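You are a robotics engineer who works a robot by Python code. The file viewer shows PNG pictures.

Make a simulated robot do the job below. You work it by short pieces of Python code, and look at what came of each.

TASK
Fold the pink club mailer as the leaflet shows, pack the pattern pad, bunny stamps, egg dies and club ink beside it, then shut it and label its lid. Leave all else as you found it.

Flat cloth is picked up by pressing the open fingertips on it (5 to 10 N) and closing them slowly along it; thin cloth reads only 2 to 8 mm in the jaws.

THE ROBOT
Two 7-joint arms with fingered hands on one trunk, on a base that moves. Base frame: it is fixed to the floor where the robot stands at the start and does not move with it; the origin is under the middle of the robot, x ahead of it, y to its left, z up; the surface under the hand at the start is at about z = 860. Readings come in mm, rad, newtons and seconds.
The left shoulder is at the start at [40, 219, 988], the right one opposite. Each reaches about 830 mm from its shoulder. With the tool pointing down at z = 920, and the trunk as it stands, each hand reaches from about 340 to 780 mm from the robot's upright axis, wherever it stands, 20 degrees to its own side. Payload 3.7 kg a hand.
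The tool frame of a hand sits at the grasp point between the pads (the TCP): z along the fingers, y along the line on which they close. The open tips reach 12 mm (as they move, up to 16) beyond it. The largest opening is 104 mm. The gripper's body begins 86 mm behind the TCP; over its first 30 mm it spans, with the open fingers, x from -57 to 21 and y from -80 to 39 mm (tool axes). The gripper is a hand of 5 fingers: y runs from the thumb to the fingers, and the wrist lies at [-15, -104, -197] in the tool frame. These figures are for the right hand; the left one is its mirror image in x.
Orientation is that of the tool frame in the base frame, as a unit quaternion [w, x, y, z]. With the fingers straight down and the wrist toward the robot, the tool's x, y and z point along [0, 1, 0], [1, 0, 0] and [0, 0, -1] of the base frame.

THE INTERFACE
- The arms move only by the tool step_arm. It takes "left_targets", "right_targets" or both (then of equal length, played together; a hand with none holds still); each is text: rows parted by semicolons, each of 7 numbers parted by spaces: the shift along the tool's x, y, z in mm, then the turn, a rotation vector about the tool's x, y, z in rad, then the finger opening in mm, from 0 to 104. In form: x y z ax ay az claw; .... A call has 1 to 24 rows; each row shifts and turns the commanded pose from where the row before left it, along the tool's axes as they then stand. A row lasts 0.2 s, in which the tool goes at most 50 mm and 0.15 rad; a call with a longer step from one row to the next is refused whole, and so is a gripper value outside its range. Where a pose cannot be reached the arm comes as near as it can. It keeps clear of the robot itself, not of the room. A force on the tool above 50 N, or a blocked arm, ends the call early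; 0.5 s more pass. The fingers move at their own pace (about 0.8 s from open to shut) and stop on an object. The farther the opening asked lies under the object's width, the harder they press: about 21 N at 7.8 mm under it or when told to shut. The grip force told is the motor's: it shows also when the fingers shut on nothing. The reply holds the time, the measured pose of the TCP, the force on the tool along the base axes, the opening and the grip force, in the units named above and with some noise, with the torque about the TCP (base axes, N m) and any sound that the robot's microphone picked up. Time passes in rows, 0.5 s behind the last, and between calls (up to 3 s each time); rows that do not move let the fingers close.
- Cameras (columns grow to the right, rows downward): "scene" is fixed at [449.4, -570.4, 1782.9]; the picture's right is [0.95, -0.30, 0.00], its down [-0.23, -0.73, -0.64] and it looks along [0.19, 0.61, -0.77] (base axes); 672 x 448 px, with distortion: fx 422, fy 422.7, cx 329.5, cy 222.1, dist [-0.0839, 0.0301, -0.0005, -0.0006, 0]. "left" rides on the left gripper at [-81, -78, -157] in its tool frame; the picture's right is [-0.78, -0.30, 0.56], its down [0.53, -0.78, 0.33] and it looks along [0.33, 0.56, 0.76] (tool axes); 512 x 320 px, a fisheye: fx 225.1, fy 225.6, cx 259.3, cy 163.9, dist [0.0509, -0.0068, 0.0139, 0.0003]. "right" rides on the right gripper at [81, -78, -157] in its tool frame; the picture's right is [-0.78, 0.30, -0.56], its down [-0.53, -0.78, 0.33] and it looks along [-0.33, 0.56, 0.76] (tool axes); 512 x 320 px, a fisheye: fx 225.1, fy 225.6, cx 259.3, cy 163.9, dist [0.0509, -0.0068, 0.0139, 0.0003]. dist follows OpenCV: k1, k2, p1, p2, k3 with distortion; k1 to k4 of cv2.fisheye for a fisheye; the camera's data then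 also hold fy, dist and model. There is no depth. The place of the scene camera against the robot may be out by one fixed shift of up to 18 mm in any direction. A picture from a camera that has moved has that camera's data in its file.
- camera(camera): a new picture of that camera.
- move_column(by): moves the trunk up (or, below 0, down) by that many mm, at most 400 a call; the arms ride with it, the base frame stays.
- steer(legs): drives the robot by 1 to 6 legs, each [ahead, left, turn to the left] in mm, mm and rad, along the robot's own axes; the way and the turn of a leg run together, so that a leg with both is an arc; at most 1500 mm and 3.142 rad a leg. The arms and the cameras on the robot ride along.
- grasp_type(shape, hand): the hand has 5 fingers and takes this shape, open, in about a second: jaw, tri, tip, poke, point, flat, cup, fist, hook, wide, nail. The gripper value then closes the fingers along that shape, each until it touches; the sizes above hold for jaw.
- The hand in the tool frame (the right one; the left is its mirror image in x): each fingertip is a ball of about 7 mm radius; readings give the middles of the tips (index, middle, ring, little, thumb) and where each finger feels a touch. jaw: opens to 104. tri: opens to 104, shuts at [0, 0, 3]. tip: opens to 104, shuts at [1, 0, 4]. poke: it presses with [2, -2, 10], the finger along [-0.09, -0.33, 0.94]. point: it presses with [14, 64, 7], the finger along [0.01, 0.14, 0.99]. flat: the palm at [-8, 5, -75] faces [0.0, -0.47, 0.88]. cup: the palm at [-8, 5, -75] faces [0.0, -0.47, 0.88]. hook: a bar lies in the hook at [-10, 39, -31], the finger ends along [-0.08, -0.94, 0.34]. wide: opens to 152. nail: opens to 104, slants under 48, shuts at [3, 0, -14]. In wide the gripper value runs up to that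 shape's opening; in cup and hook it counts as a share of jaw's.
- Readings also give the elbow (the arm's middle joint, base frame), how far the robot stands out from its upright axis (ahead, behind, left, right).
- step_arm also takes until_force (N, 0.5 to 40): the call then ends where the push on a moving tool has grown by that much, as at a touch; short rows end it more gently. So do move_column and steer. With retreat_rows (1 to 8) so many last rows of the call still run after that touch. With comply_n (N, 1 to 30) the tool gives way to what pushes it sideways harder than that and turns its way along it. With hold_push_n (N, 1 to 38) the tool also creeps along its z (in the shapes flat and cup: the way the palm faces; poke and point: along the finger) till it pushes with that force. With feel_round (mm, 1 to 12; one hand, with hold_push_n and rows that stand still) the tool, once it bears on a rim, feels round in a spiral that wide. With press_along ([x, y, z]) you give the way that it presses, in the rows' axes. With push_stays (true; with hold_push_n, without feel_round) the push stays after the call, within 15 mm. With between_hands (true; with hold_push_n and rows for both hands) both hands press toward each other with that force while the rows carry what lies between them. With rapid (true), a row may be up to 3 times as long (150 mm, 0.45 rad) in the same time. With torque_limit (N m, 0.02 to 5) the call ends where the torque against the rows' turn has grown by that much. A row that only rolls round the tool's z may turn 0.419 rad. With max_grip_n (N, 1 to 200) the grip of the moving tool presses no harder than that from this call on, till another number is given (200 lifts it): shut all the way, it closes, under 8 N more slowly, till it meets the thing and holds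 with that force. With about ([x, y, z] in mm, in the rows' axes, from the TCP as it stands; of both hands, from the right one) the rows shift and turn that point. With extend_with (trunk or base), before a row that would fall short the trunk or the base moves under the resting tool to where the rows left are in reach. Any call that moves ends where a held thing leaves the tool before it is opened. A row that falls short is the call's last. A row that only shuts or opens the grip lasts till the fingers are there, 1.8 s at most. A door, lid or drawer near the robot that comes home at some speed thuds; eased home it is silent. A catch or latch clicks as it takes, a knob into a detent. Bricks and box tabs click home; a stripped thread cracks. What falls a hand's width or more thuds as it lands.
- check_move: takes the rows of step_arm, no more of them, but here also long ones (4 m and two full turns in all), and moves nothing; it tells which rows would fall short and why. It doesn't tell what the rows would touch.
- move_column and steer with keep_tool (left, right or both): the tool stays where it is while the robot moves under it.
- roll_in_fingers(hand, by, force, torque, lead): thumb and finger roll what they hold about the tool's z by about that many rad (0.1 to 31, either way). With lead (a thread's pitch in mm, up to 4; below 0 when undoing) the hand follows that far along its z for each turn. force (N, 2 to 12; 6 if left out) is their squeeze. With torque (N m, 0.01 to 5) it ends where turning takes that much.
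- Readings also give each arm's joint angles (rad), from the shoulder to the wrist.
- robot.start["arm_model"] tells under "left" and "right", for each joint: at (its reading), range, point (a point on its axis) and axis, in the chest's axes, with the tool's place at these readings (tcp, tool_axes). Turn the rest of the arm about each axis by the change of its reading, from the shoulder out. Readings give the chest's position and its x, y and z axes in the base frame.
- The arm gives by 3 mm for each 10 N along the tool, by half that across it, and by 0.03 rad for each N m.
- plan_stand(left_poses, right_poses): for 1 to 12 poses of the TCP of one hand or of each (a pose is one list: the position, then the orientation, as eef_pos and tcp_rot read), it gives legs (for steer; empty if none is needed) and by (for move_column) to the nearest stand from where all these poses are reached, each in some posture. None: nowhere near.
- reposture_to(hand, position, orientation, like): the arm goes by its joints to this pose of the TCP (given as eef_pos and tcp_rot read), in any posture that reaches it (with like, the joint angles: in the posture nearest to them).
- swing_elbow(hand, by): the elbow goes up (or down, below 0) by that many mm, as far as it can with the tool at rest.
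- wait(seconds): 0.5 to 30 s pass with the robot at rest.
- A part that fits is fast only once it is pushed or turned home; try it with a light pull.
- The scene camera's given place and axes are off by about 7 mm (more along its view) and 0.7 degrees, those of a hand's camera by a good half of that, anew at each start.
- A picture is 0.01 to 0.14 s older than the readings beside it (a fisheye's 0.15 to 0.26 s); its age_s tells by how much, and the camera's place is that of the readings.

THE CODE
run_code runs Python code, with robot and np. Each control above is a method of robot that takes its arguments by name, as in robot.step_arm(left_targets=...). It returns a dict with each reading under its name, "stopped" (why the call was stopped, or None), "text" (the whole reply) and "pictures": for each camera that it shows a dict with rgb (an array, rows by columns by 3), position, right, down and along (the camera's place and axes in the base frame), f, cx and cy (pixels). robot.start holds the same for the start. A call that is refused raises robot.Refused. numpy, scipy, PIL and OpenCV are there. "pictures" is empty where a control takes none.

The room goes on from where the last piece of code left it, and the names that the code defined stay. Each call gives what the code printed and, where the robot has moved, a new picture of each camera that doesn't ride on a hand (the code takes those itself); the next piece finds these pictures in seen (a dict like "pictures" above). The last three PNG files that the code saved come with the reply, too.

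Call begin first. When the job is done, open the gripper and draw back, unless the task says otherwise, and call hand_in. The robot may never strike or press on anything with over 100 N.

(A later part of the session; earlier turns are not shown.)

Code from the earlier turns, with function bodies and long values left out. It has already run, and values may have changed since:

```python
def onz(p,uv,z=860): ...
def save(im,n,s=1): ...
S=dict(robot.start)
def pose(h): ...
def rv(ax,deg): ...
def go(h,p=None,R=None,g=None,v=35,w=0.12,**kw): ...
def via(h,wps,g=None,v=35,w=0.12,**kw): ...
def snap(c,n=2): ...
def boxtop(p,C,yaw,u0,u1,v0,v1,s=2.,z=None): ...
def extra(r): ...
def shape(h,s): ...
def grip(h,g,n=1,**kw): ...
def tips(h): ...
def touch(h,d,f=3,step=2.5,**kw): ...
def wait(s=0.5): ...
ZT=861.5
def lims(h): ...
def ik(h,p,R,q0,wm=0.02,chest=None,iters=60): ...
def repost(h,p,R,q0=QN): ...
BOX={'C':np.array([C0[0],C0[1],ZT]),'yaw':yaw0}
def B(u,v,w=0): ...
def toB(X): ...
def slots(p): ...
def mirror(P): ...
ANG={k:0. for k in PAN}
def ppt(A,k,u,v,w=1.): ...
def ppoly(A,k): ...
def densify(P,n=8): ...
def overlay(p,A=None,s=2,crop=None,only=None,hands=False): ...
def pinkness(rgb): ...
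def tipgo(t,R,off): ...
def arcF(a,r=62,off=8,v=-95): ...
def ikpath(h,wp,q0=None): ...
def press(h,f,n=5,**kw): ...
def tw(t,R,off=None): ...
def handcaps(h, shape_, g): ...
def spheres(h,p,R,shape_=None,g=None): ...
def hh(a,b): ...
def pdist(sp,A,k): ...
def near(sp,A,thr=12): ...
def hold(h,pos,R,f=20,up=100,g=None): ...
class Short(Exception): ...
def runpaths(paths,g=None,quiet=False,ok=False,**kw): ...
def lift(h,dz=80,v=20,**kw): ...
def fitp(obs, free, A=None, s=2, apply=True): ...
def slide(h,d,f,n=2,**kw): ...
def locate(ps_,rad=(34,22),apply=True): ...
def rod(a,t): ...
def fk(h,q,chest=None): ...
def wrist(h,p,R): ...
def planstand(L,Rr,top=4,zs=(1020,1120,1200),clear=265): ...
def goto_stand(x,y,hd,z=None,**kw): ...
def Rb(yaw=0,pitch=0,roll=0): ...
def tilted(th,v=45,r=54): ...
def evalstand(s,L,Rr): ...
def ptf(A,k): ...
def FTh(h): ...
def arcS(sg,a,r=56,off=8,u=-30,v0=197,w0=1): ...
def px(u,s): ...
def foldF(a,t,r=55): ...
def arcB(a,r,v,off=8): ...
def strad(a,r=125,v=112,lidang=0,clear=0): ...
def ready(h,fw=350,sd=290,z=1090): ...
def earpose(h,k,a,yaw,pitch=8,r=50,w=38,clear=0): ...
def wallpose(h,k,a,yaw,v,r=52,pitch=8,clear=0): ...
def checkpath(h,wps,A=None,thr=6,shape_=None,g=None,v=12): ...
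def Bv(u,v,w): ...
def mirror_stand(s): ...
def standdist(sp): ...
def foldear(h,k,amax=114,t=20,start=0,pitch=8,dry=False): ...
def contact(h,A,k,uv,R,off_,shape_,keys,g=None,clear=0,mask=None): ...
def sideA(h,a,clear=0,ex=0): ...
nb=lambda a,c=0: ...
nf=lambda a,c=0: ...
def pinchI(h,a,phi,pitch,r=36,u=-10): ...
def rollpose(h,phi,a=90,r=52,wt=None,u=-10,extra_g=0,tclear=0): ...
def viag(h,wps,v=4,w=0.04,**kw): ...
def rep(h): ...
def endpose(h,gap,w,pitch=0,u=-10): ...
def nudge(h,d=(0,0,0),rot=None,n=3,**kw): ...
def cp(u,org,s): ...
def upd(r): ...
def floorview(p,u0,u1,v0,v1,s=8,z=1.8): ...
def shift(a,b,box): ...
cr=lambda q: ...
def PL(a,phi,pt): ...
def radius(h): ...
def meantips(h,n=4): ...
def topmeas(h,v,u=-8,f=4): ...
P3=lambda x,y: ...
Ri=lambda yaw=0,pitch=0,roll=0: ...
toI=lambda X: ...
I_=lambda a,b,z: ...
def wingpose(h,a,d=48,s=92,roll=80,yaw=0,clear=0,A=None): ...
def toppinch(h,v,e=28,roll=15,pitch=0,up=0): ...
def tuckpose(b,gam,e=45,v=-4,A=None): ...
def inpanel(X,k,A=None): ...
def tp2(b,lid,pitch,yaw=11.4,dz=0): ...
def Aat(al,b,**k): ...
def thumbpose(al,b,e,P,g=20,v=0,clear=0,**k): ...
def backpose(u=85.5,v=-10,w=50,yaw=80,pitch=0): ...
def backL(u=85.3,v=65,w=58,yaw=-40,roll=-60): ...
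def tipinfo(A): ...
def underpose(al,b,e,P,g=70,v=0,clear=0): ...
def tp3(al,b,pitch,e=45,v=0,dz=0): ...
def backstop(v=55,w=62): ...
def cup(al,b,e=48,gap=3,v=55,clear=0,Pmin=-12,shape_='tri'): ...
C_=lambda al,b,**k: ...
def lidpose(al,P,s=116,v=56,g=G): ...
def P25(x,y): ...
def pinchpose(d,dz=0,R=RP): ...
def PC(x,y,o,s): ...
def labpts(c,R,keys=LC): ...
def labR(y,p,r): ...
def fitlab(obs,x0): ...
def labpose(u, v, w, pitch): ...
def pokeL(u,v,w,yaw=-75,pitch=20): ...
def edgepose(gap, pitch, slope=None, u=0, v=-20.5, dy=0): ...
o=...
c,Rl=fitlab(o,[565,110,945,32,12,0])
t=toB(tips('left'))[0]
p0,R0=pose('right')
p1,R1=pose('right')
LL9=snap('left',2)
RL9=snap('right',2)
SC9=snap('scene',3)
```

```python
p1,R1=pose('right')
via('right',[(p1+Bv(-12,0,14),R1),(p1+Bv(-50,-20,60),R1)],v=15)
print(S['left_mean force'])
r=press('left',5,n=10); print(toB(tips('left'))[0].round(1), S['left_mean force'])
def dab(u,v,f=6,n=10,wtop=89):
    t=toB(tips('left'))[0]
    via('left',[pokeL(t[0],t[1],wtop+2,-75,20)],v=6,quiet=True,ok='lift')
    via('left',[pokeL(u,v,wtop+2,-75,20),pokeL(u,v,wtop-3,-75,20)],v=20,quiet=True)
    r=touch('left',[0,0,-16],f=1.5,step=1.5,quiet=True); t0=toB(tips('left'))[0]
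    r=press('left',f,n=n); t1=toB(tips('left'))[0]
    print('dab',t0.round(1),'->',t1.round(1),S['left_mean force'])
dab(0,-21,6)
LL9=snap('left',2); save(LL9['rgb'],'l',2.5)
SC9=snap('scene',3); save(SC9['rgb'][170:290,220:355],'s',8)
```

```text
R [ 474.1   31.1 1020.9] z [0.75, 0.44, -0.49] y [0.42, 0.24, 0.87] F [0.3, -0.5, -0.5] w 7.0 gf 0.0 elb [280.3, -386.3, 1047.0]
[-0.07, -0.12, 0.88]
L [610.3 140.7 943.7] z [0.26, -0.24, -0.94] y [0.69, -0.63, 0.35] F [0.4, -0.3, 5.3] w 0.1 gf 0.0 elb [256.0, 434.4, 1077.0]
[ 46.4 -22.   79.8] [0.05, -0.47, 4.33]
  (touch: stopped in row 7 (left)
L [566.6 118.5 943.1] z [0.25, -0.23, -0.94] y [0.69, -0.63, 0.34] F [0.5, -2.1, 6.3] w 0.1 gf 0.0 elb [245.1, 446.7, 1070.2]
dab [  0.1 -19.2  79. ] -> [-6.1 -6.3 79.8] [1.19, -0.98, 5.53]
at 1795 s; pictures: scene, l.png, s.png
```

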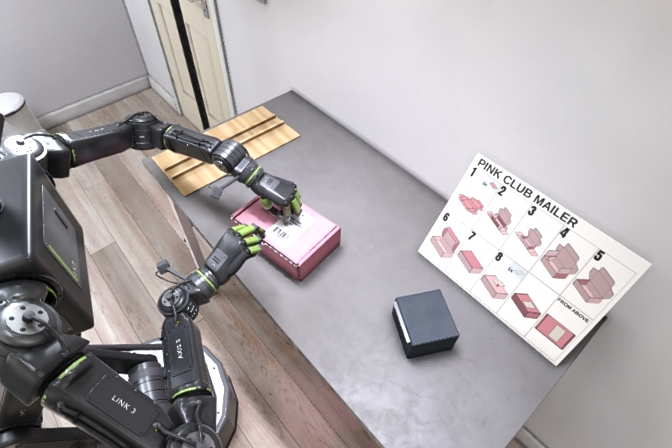

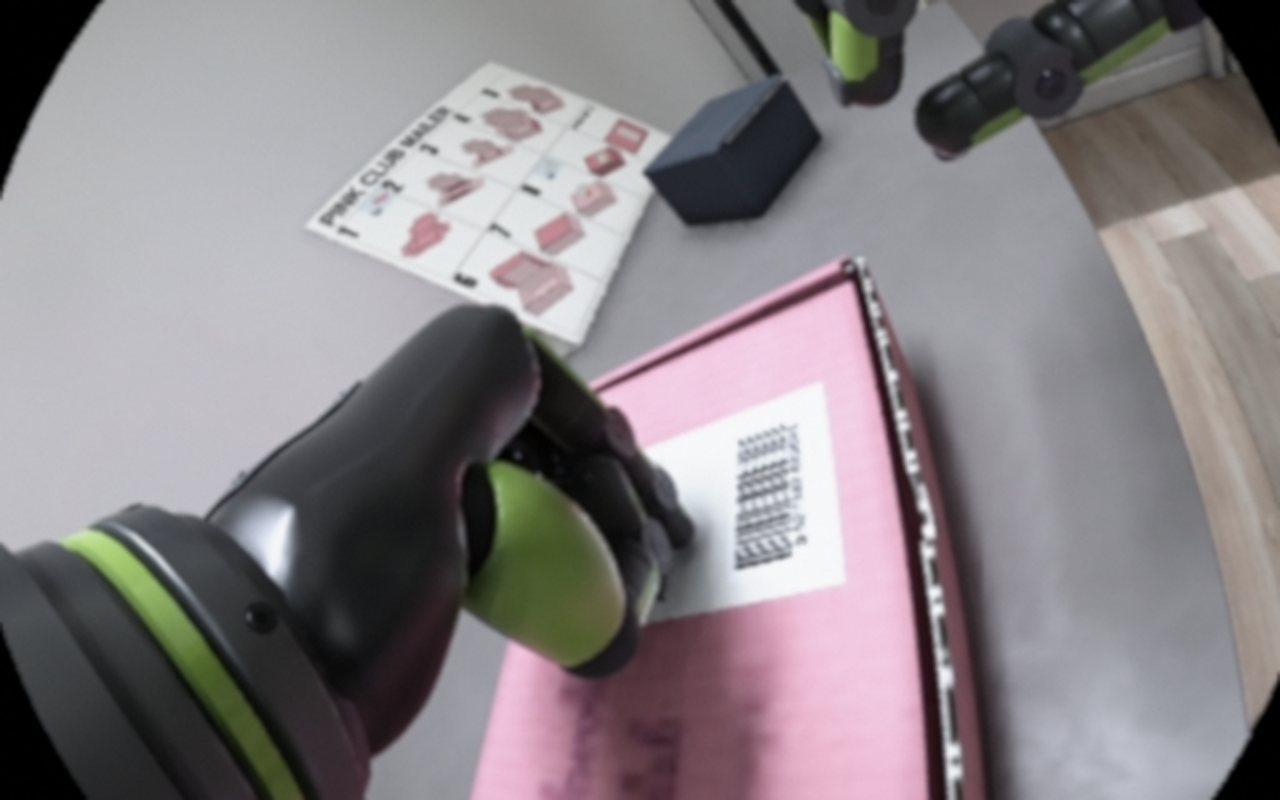

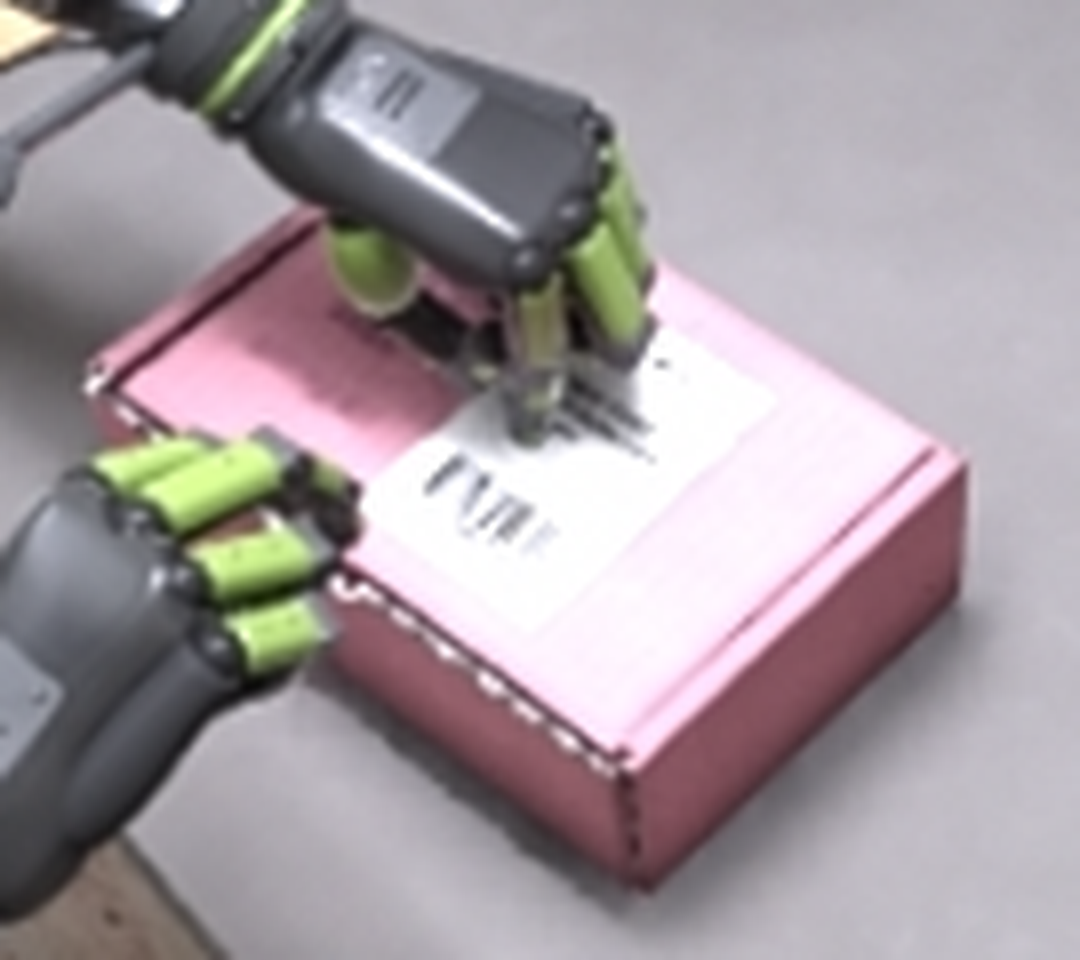

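```python
pL,RL=pose('left')
go('left',pL+[0,0,18],RL,v=6,ok='lift')
go('left',B(10,60,190),Rb(-75,20),v=30)
shape('left','tri'); grip('left',0,3,max_grip_n=10)
print(S['left_fingertips'])
p1,R1=pose('right'); go('right',p1+Bv(-40,-80,30),R1,v=30)
wait(0.5)
LA=snap('left',3); save(LA['rgb'],'l',2.5)
SA=snap('scene',4); save(boxtop(SA,BOX['C'],BOX['yaw'],-100,100,-140,140,s=4,z=ZT+73.5),'t',1)
save(boxtop(LA,BOX['C'],BOX['yaw'],-100,100,-140,140,s=4,z=ZT+73),'t2',1)
```

```text
L [566.2 118.2 957.7] z [0.25, -0.23, -0.94] y [0.7, -0.63, 0.34] F [-0.8, -0.5, 0.5] w 0.1 gf 0.1 elb [245.5, 450.4, 1076.5]
L [ 534.2  189.8 1052.5] z [0.25, -0.23, -0.94] y [0.69, -0.63, 0.34] F [-0.1, 0.7, -0.2] w 0.1 gf 0.1 elb [213.4, 500.1, 1119.5]
[[-7.7, 1.4, 4.2], [9.2, 1.6, 3.0], [24.9, -7.5, -59.2], [35.8, -8.1, -64.8], [-0.5, -4.7, 1.7]]
R [ 483.5  -58.6 1050.8] z [0.75, 0.44, -0.49] y [0.42, 0.24, 0.87] F [-0.6, 0.1, 0.6] w 7.0 gf 0.1 elb [210.9, -459.4, 1110.0]
at 1805 s; pictures: scene, l.png, t.png, t2.png
```

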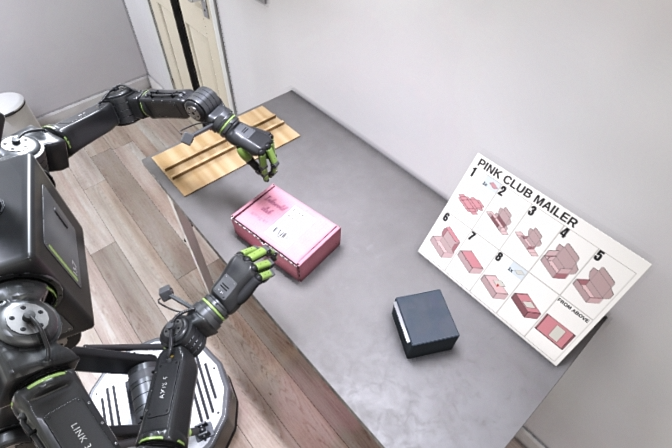

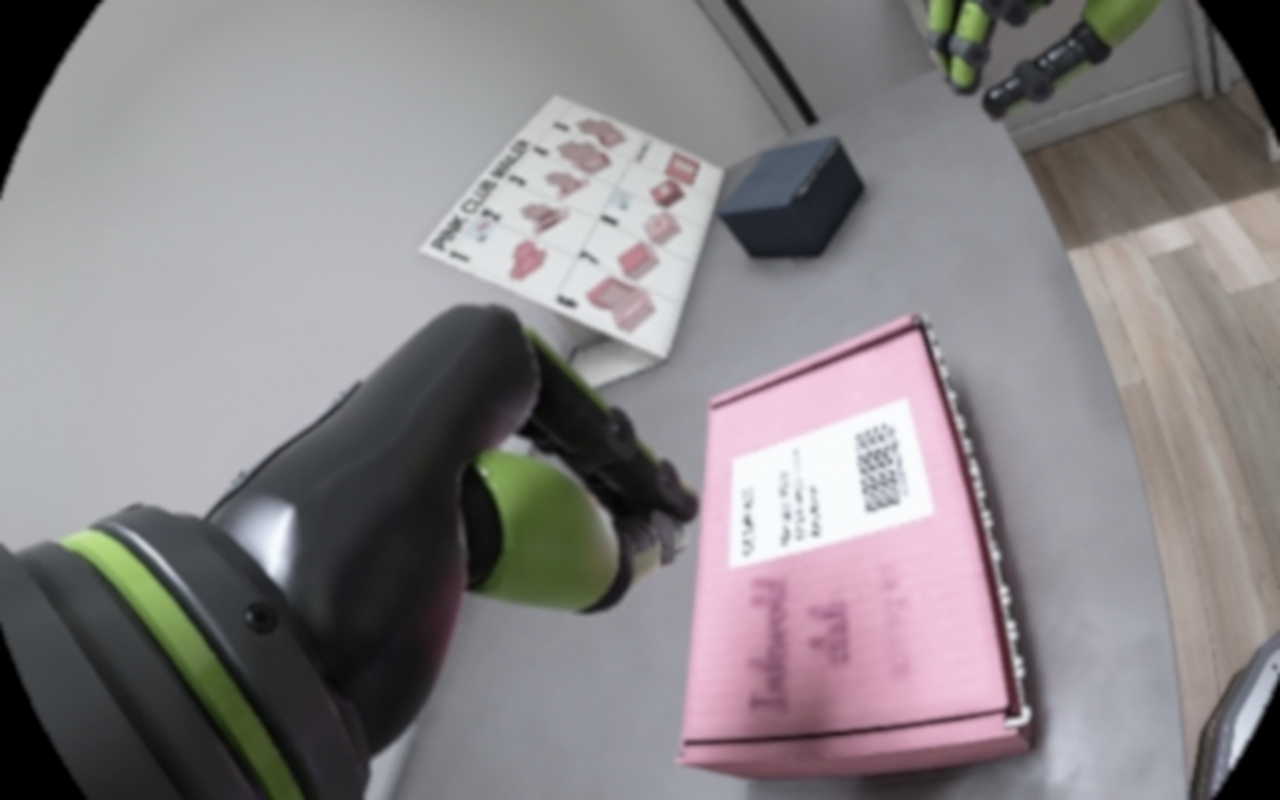

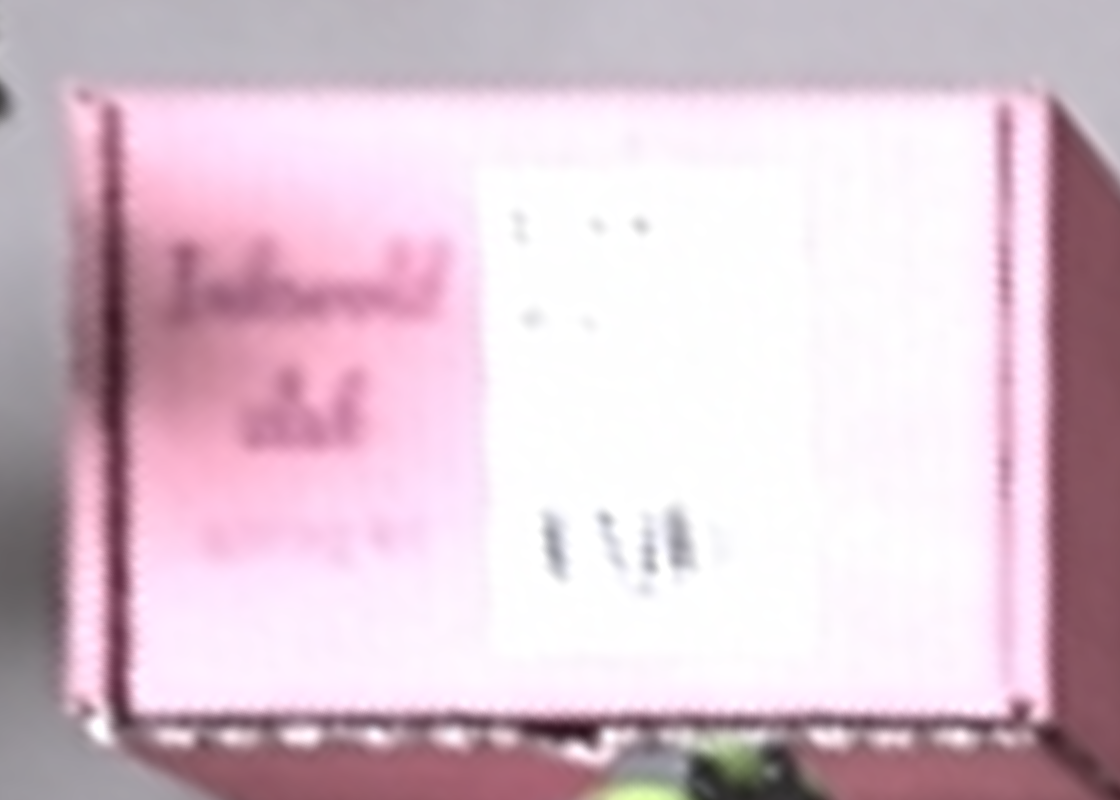

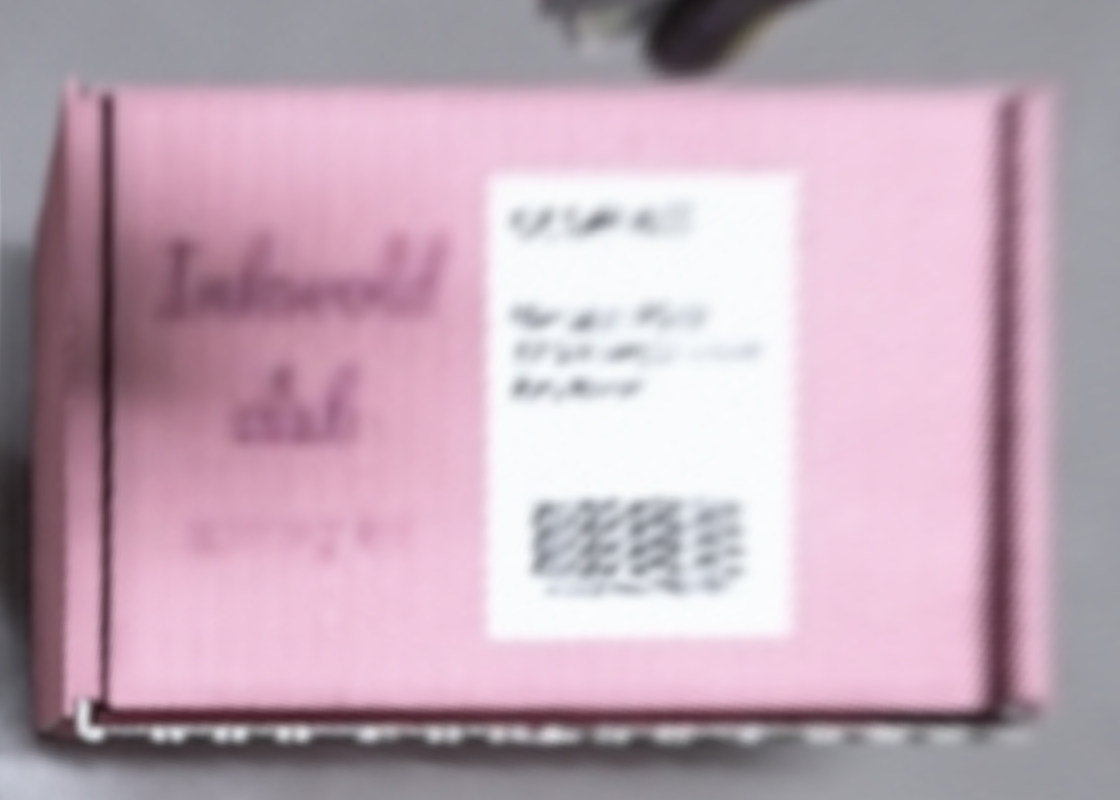

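```python
RD_=Rb(-75,4)
def dab3(u,v,f=7,n=10):
    p,R=pose('left'); b=toB(p)
    if b[2]<92: go('left',p+[0,0,96-b[2]],R,v=6,quiet=True,ok='lift')
    via('left',[(B(u,v,98),RD_),(B(u,v,90),RD_)],v=22,quiet=True)
    touch('left',[0,0,-16],f=1.5,step=1.5,quiet=True); t0=toB(pose('left')[0])
    press('left',f,n=n); t1=toB(pose('left')[0])
    print('dab',t0.round(1),'->',t1.round(1),S['left_mean force'],S.get('left_touch'))
ikpath('left',[(B(0,-21,120),RD_),(B(40,-45,84),RD_),(B(-42,-45,84),RD_)])
go('left',B(0,-21,120),RD_,v=30)
for u,v in [(-1,-21),(38,-43),(38,2),(-41,2),(-41,-43)]:
    dab3(u,v)
p,R=pose('left'); go('left',p+[0,0,16],R,v=6,quiet=True,ok='lift')
LA2=snap('left',2); save(LA2['rgb'],'l',2.5)
```

```text
[568.5 114.2 981.5] [1.31, 0.44, -1.22, 1.5, 1.23, -1.07, 0.13] err 0.0 0.0 m 0.84 [ 288.2  408.9 1114.9]
[615.1 115.5 945.5] [1.25, 0.32, -1.17, 1.23, 1.23, -1.02, -0.07] err 0.0 0.0 m 0.72 [ 300.6  373.6 1095.1]
[546.   71.4 945.5] [1.25, 0.38, -1.27, 1.57, 1.09, -1.04, 0.27] err 0.0 0.0 m 0.79 [ 291.3  391.9 1093.3]
L [568.2 114.6 981.2] z [0.06, -0.04, -1.0] y [0.74, -0.67, 0.07] F [-0.2, 0.8, 0.4] w 0.0 gf 9.7 elb [285.9, 411.8, 1122.4]
  (touch: stopped in row 5 (left)
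L [567.3 110.9 945.8] z [0.06, -0.05, -1.0] y [0.74, -0.67, 0.07] F [-3.0, 1.1, 7.9] w 0.0 gf 10.4 elb [284.8, 409.4, 1100.8]
dab [ -2.8 -23.   84.6] -> [ -2.8 -23.2  84.3] [-1.79, 1.09, 6.2] [None, None, None, None, [-1.1, -5.0, 6.7]]
  (touch: stopped in row 5 (left)
L [611.6 116.5 946.8] z [0.05, -0.05, -1.0] y [0.74, -0.67, 0.07] F [-1.6, 1.9, 6.8] w 0.0 gf 10.3 elb [299.4, 381.6, 1107.0]
dab [ 37.5 -42.   85.5] -> [ 37.6 -42.2  85.3] [-1.56, 1.05, 6.18] [None, None, None, None, [-1.2, -5.3, 6.3]]
  (touch: stopped in row 5 (left)
L [588.  154.3 947.3] z [0.05, -0.05, -1.0] y [0.73, -0.67, 0.07] F [-2.1, 2.3, 7.4] w 0.0 gf 10.0 elb [276.4, 422.1, 1100.8]
dab [37.9  2.6 86.1] -> [38.   2.3 85.8] [-1.35, 1.54, 6.17] [None, None, None, None, [-0.5, -4.9, 6.4]]
  (touch: stopped in row 6 (left)
L [522.  113.3 944.8] z [0.05, -0.05, -1.0] y [0.73, -0.67, 0.07] F [-2.3, 1.5, 7.3] w 0.0 gf 9.4 elb [265.1, 432.8, 1088.9]
dab [-39.8   3.5  83.7] -> [-39.7   3.2  83.3] [-1.65, 1.42, 6.53] [None, None, None, None, [-1.5, -4.7, 6.5]]
  (touch: stopped in row 7 (left)
L [547.   72.3 944.4] z [0.05, -0.05, -1.0] y [0.73, -0.67, 0.08] F [-1.8, 2.2, 7.5] w 0.0 gf 10.1 elb [287.4, 392.1, 1086.0]
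dab [-40.7 -44.5  83.3] -> [-40.7 -44.8  82.9] [-1.27, 1.33, 6.27] [None, None, None, None, [-1.2, -5.5, 5.6]]
at 1837 s; pictures: scene, l.png
```

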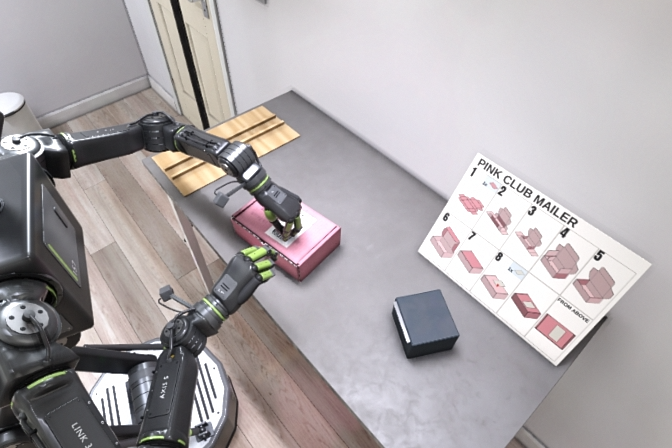

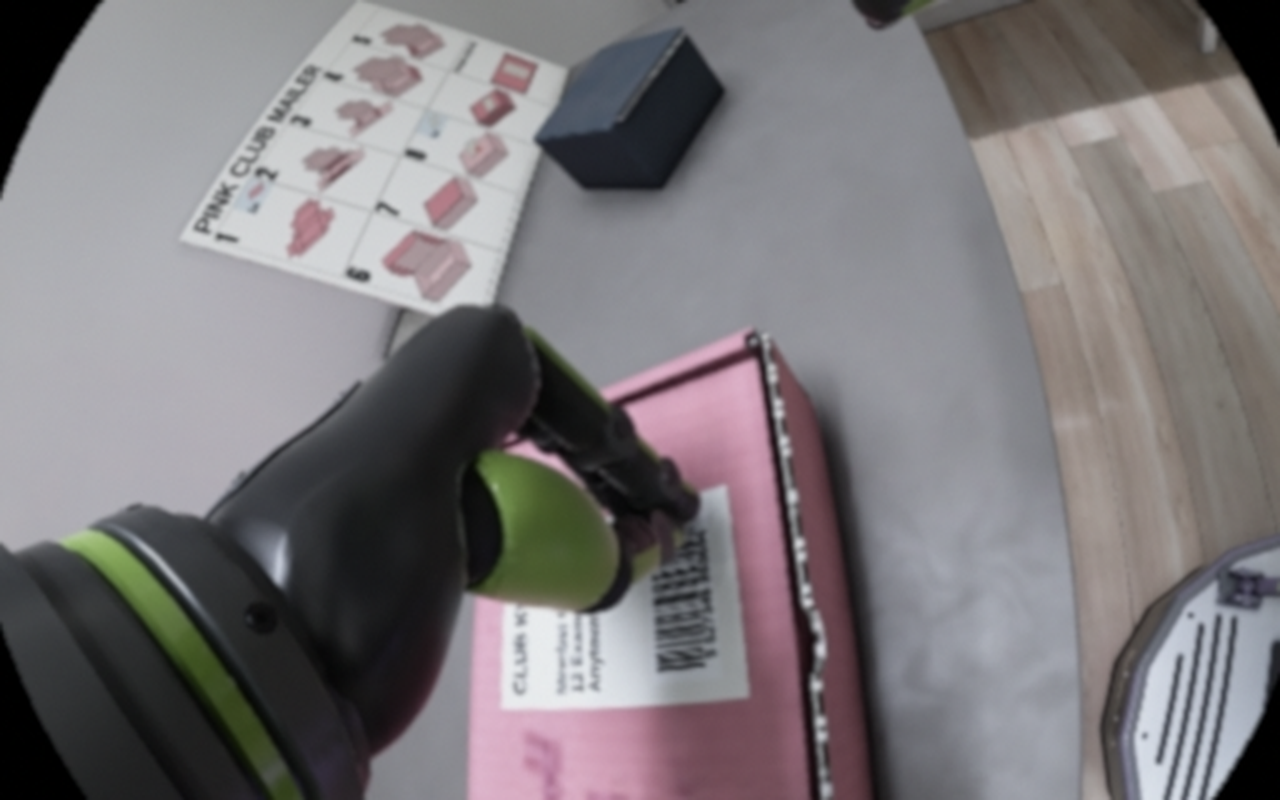

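```python
via('left',[(B(-1,-26,98),RD_),(B(-1,-26,90),RD_)],v=20,quiet=True)
touch('left',[0,0,-12],f=1.0,step=1.0,quiet=True)
press('left',2,n=6)
for i in range(4):
    slide('left',Bv(0,2.5,0),2,n=3); print(toB(pose('left')[0]).round(1),S['left_contact_force'])
p,R=pose('left'); go('left',p+[0,0,14],R,v=6,quiet=True,ok='lift')
go('left',B(10,60,190),Rb(-75,20),v=30); wait(0.5)
LA3=snap('left',3)
save(boxtop(LA3,BOX['C'],BOX['yaw'],-100,100,-140,140,s=4,z=ZT+73),'t2',1)
SA3=snap('scene',4); save(boxtop(SA3,BOX['C'],BOX['yaw'],-100,100,-140,140,s=4,z=ZT+73.5),'t',1)
```

```text
(touch: stopped in row 8 (left)
L [570.8 111.4 945.9] z [0.05, -0.04, -1.0] y [0.73, -0.67, 0.07] F [-1.7, -0.4, 2.9] w 0.0 gf 9.4 elb [281.5, 404.8, 1094.2]
[ -1.  -23.   85.8] [0.7, -0.5, 2.8]
[ -0.1 -18.9  85.3] [0.0, -0.5, 1.3]
[ -0.7 -15.1  84. ] [0.6, 0.2, 2.0]
[  0.5 -13.7  83.2] [1.0, 1.0, 3.3]
L [ 531.7  189.7 1052.1] z [0.25, -0.23, -0.94] y [0.7, -0.63, 0.33] F [-0.2, 0.5, 0.2] w 0.0 gf 10.0 elb [210.5, 494.1, 1107.2]
at 1848 s; pictures: scene, t2.png, t.png
```

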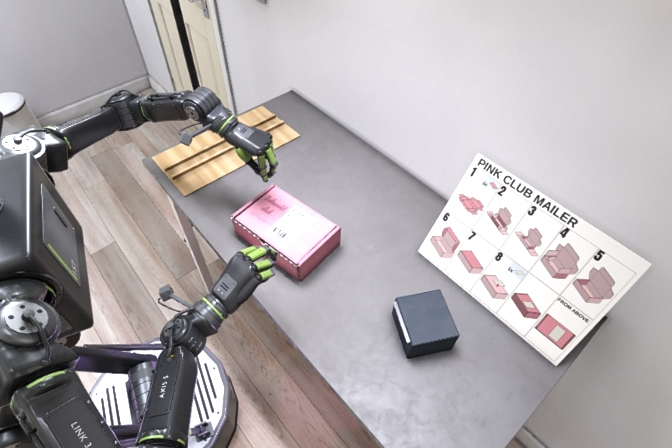

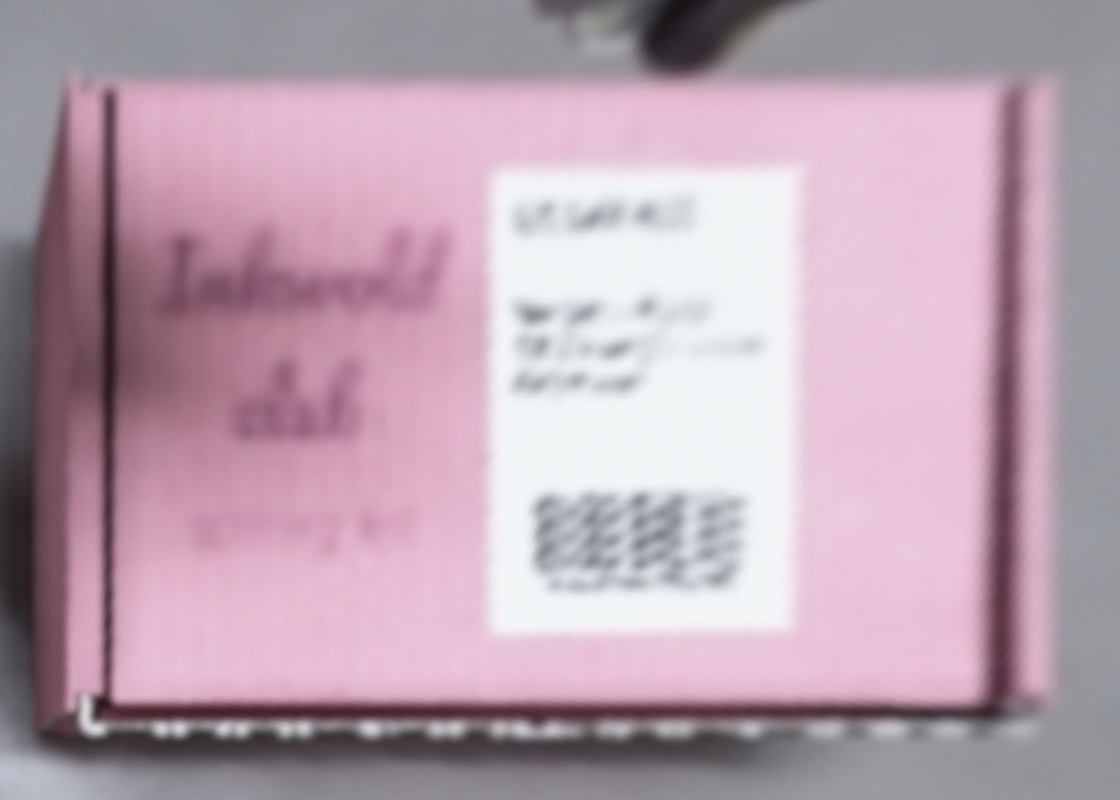

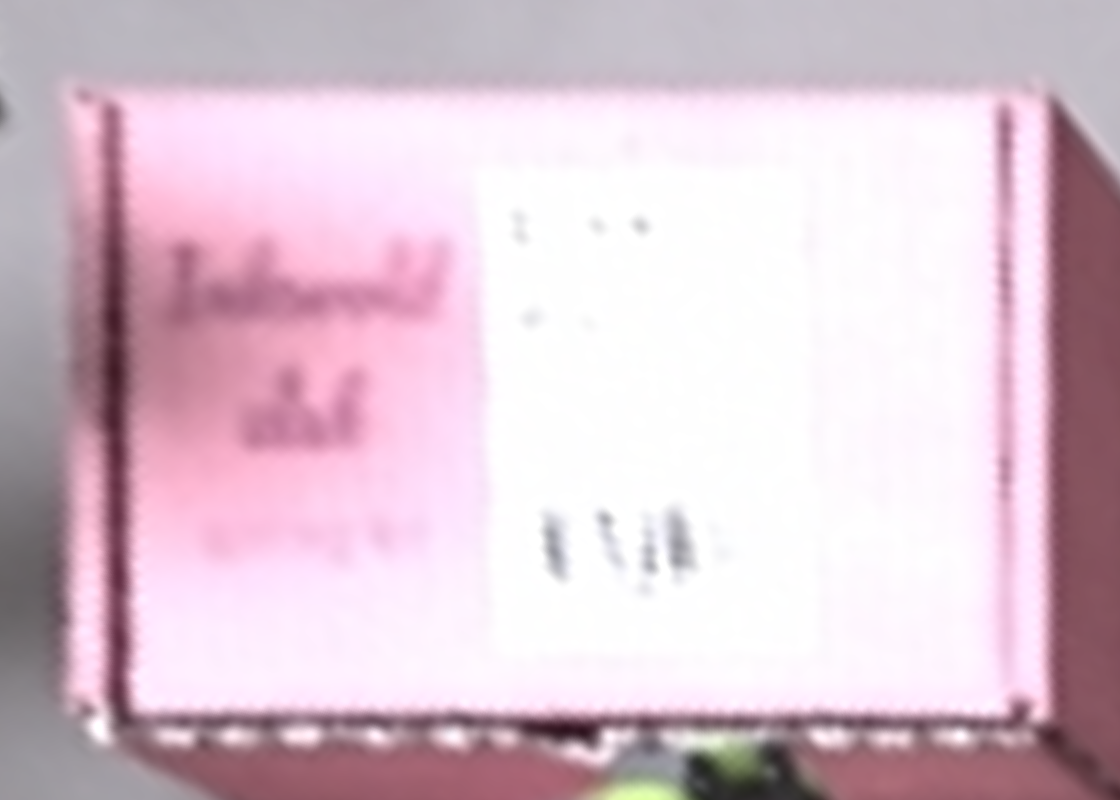

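```python
via('left',[(B(-30,-21,110),RD_),(B(-30,-21,90),RD_)],v=28,quiet=True)
touch('left',[0,0,-12],f=1.0,step=1.0,quiet=True)
press('left',2.5,n=6)
for i in range(4):
    slide('left',Bv(6,0,0),2.5,n=4); F=np.array(S['left_contact_force']); print(toB(pose('left')[0]).round(1),toB(tips('left'))[[0,1,4]].round(1).tolist(),(rv('z',-BOX['yaw'])@F).round(1),S.get('left_touch'))
q=snap('left',2); save(boxtop(q,BOX['C'],BOX['yaw'],-100,100,-140,140,s=4,z=ZT+73),'t2',1)
SA3=snap('scene',3); save(boxtop(SA3,BOX['C'],BOX['yaw'],-100,100,-140,140,s=4,z=ZT+73.5),'t',1)
```

```text
(touch: stopped in row 9 (left)
L [544.9  94.9 945.6] z [0.06, -0.05, -1.0] y [0.73, -0.68, 0.08] F [-1.2, -0.5, 2.6] w 0.0 gf 10.5 elb [277.5, 409.9, 1084.3]
[-25.2 -23.3  83.8] [[-32.9, -25.7, 80.9], [-14.8, -21.7, 80.7], [-25.4, -18.1, 81.6]] [-1.7  0.9  2.8] None
[-16.9 -23.9  83. ] [[-24.6, -26.4, 80.1], [-6.6, -22.4, 79.9], [-17.1, -18.7, 80.8]] [-1.3  0.8  3. ] None
[-11.1 -24.3  84. ] [[-18.8, -26.7, 81.1], [-0.8, -22.7, 80.9], [-11.3, -19.1, 81.8]] [-0.7 -0.5  1.9] None
[ -6.1 -24.   84.1] [[-13.8, -26.5, 81.2], [4.3, -22.5, 81.0], [-6.3, -18.9, 81.9]] [-1.5  1.1  3.5] None
at 1858 s; pictures: scene, t2.png, t.png
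```

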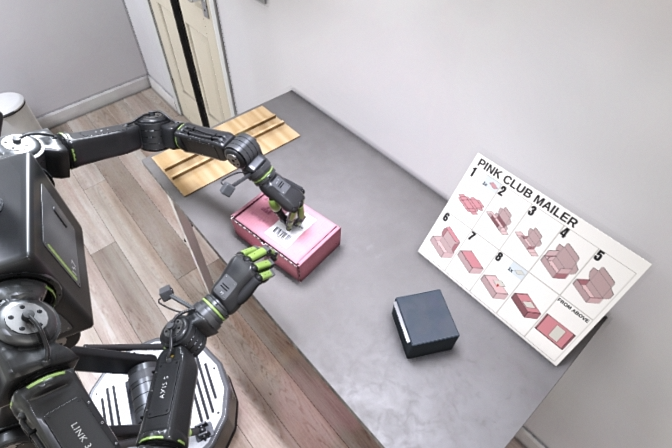

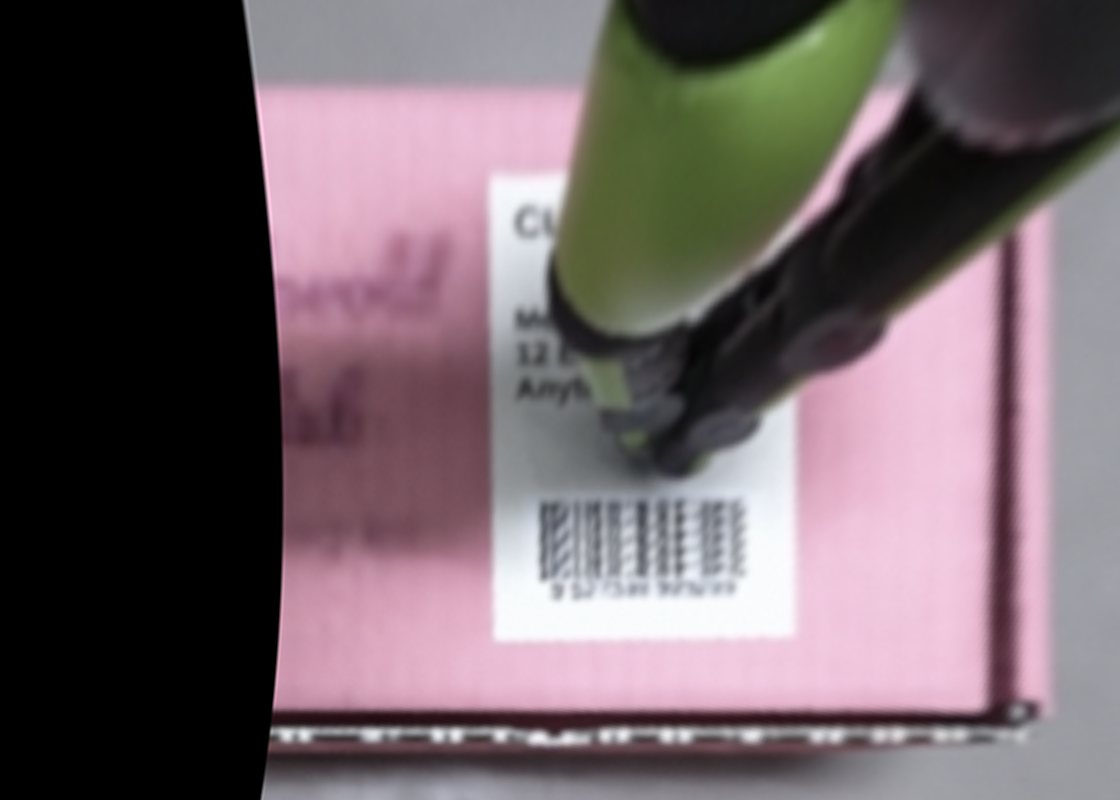

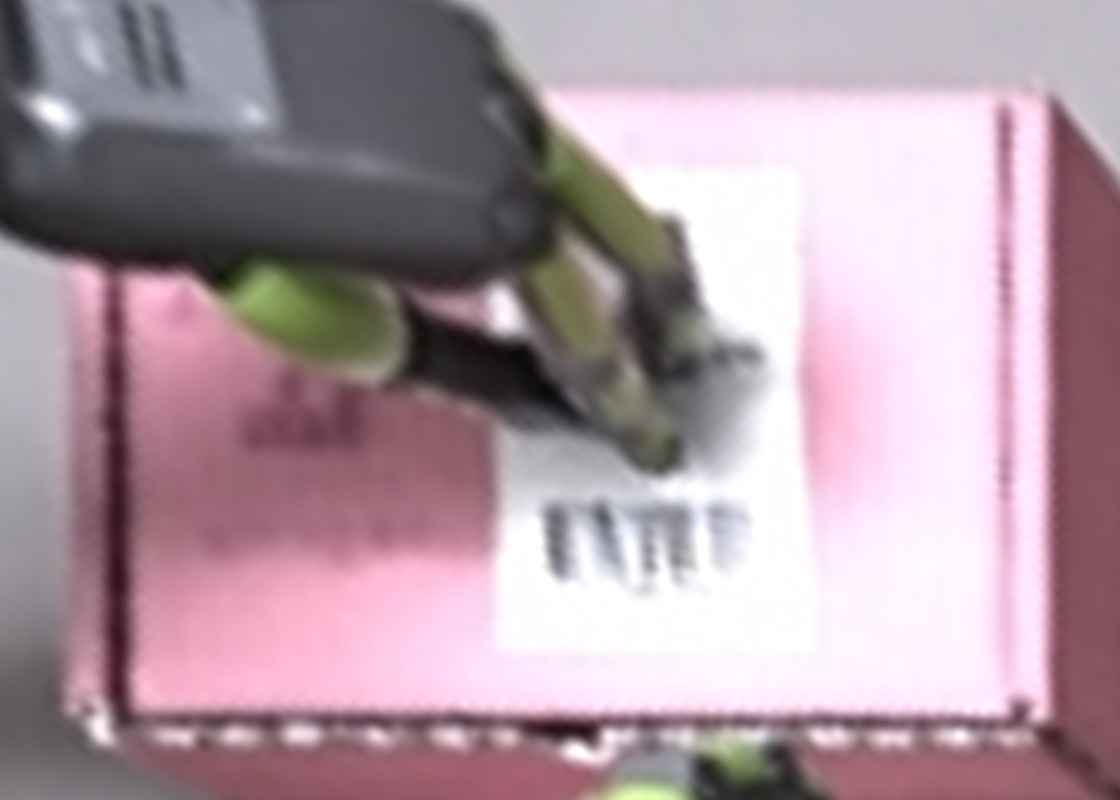

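```python
p,R=pose('left'); go('left',p+[0,0,12],R,v=6,quiet=True,ok='lift')
dab3(-1,-21,f=10,n=14)
p,R=pose('left'); go('left',p+[0,0,16],R,v=6,quiet=True,ok='lift')
go('left',B(0,70,190),Rb(-75,20),v=30); wait(0.5)
LA3=snap('left',3); save(LA3['rgb'],'l',2.5)
SA3=snap('scene',4); save(SA3['rgb'][170:290,220:355],'s',8)
```

```text
(touch: stopped in row 6 (left)
L [567.6 115.5 945.8] z [0.05, -0.05, -1.0] y [0.74, -0.67, 0.07] F [-2.3, 2.0, 10.1] w 0.0 gf 9.9 elb [279.9, 407.4, 1086.3]
dab [  0.1 -19.3  84.6] -> [ -0.1 -19.4  84.3] [-2.1, 1.65, 9.42] [None, None, None, None, [-0.6, -4.7, 6.0]]
L [ 517.2  193.  1052.7] z [0.26, -0.23, -0.94] y [0.69, -0.63, 0.35] F [-0.3, 0.0, -0.4] w 0.0 gf 10.2 elb [200.5, 496.5, 1106.4]
at 1867 s; pictures: scene, l.png, s.png
```

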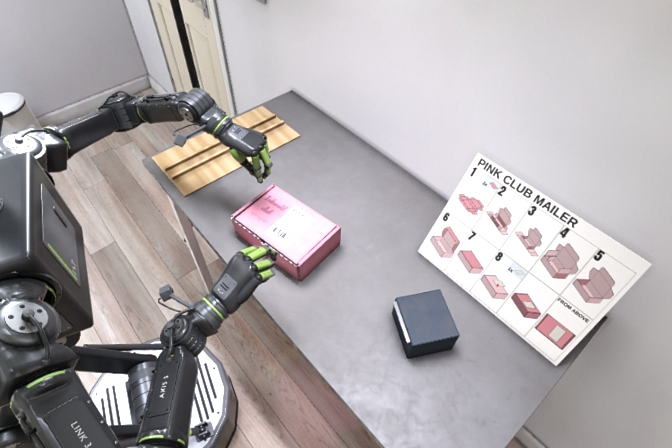

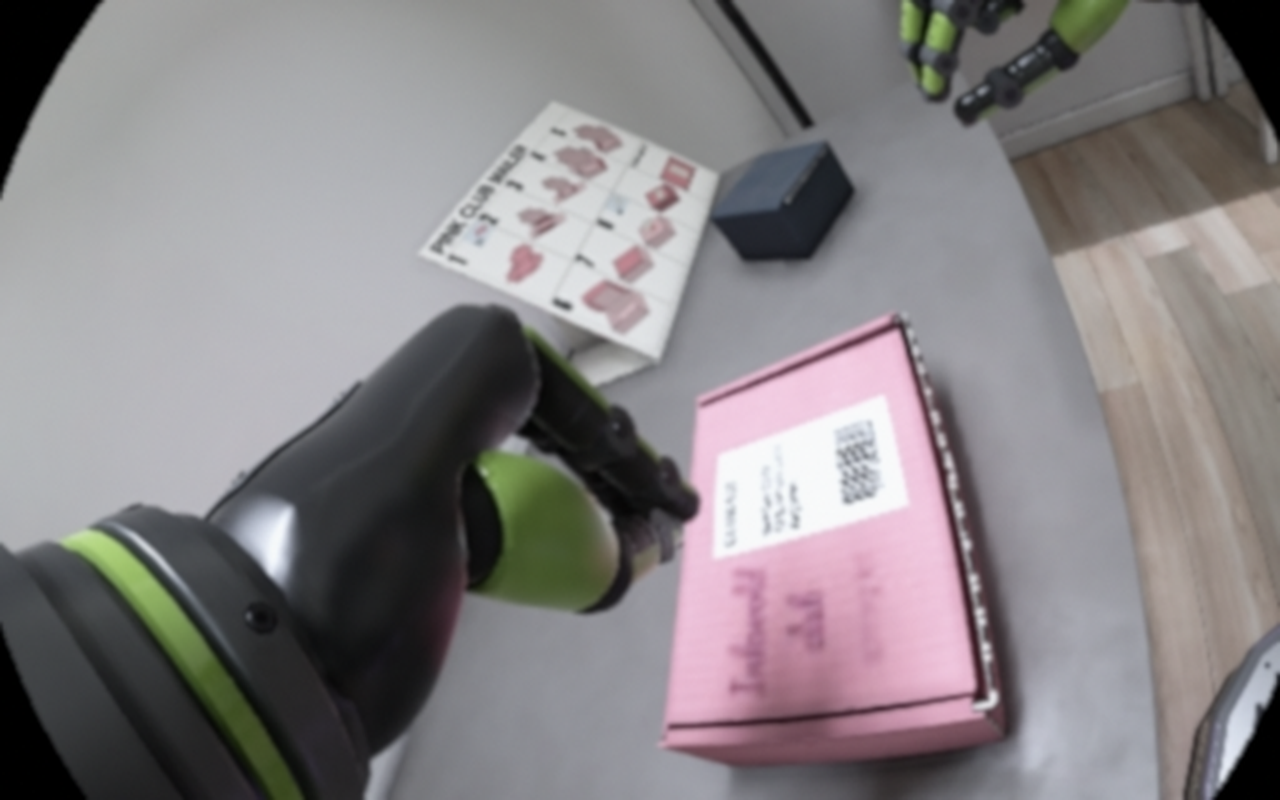

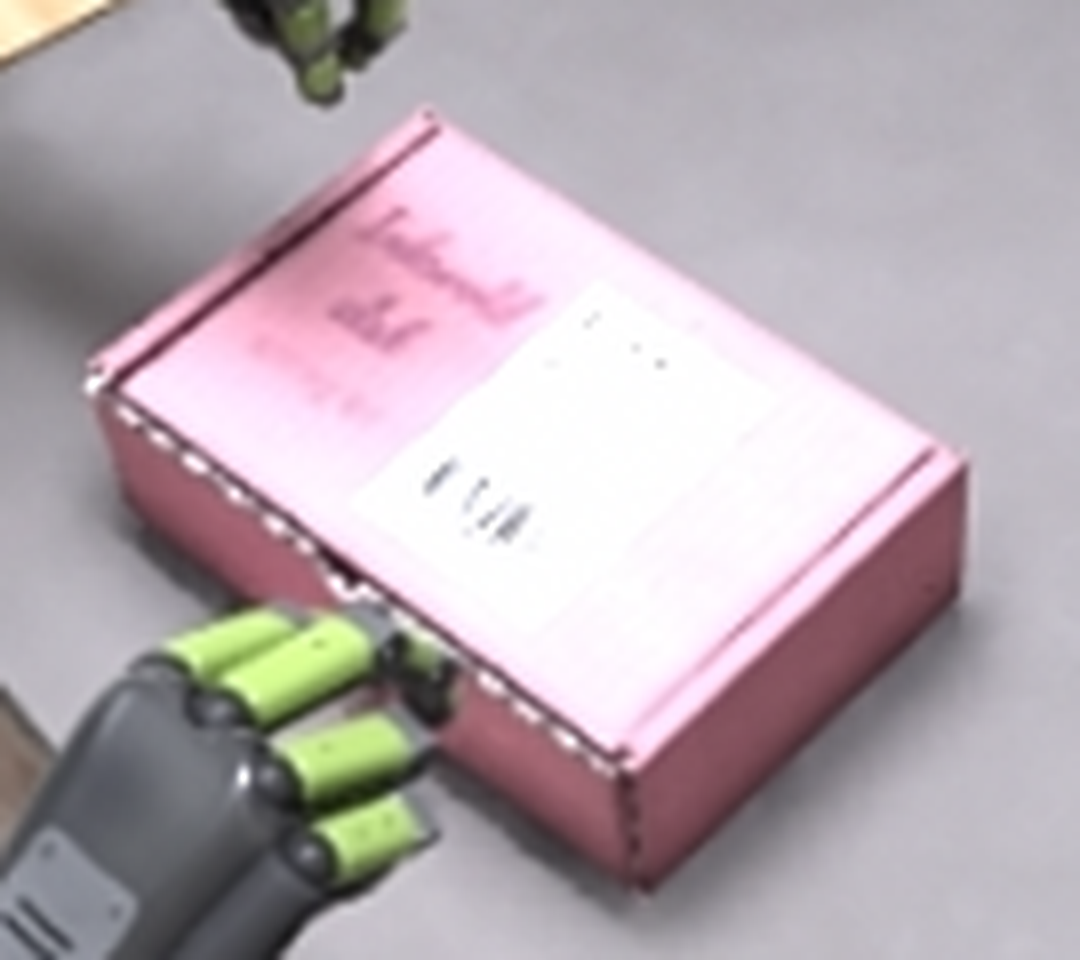

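```python
grip('right',0,3,max_grip_n=10)
RN=Rb(0,58)
wp=[(B(-125,-45,110),RN),(B(-104,-40,68),RN)]
ikpath('right',wp+[(B(-90,-40,68),RN)])
print(near(spheres('right',B(-94,-40,68),RN),ANG,20), hh(spheres('right',B(-90,-40,68),RN),spheres('left',B(0,-21,85),RD_)))
go('left',B(0,-21,120),RD_,v=30)
dab3(0,-21,f=7,n=5); press('left',7,n=3,push_stays=True)
via('right',wp,v=20)
wait(0.5)
for i in range(12):
    nudge('right',(2,0,0),n=2); wait(0.5)
    F=rv('z',-BOX['yaw'])@np.array(S['right_mean force']); print(toB(tips('right'))[[0,1,4]].round(1).tolist(),F.round(1))
    if F[0]<-2.0: break
q=snap('left',2); save(q['rgb'],'l',2.5)
SA4=snap('scene',3); save(SA4['rgb'][170:290,220:355],'s',8)
```

```text
[476.   26.8 971.5] [0.22, 0.72, -0.83, 2.24, -0.79, -0.61, 1.35] err 0.0 0.0 m 0.27 [ 173.5 -368.6  944.7]
[491.   42.3 929.5] [0.08, 0.53, -0.68, 2.08, -0.87, -0.41, 1.28] err 0.0 0.0 m 0.44 [ 138.2 -323.6  905.9]
[502.8  49.8 929.5] [0.1, 0.48, -0.66, 2.04, -0.81, -0.38, 1.2] err 0.0 0.0 m 0.48 [ 142.8 -309.5  900.1]
F -2@[6, 7, 4]; lid 6@[6, 7, 4]; tuck 6@[6, 7, 4] | low 36 65.4
L [565.9 115.1 981.1] z [0.05, -0.04, -1.0] y [0.74, -0.68, 0.06] F [-0.4, 0.4, 0.7] w 0.0 gf 10.2 elb [285.7, 404.4, 1106.1]
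  (touch: stopped in row 6 (left)
L [570.2 113.5 945.5] z [0.05, -0.05, -1.0] y [0.73, -0.68, 0.08] F [-1.5, 0.8, 7.1] w 0.0 gf 9.7 elb [280.2, 402.6, 1088.7]
dab [  0.9 -23.   84.3] -> [  1.  -22.5  84. ] [-1.52, 0.48, 5.6] [None, None, None, None, [-0.4, -4.0, 4.6]]
L [570.3 113.4 945.5] z [0.05, -0.05, -1.0] y [0.73, -0.68, 0.08] F [-2.0, 2.2, 7.1] w 0.0 gf 9.9 elb [280.2, 402.6, 1088.7]
R [489.6  42.1 929.7] z [0.72, 0.46, -0.53] y [0.44, 0.28, 0.85] F [0.2, -0.3, -0.4] w 0.0 gf 10.3 elb [265.3, -373.2, 1017.0]
[[-99.8, -31.5, 69.0], [-99.7, -48.6, 69.4], [-104.5, -40.0, 64.8]] [ 0.5 -0.   0.3]
[[-96.8, -31.9, 69.2], [-96.7, -49.0, 69.6], [-101.5, -40.4, 65.0]] [-0.1  0.   0.3]
[[-94.5, -31.0, 69.8], [-94.4, -48.1, 70.2], [-99.2, -39.5, 65.6]] [-0.1 -0.4  0.1]
[[-92.4, -31.1, 69.1], [-92.3, -48.2, 69.5], [-97.1, -39.6, 64.9]] [-0.1 -0.4  0.3]
[[-92.0, -31.1, 69.9], [-90.7, -48.0, 71.0], [-95.5, -39.4, 66.4]] [-2.1  0.2  0.5]
at 1884 s; pictures: scene, l.png, s.png
```

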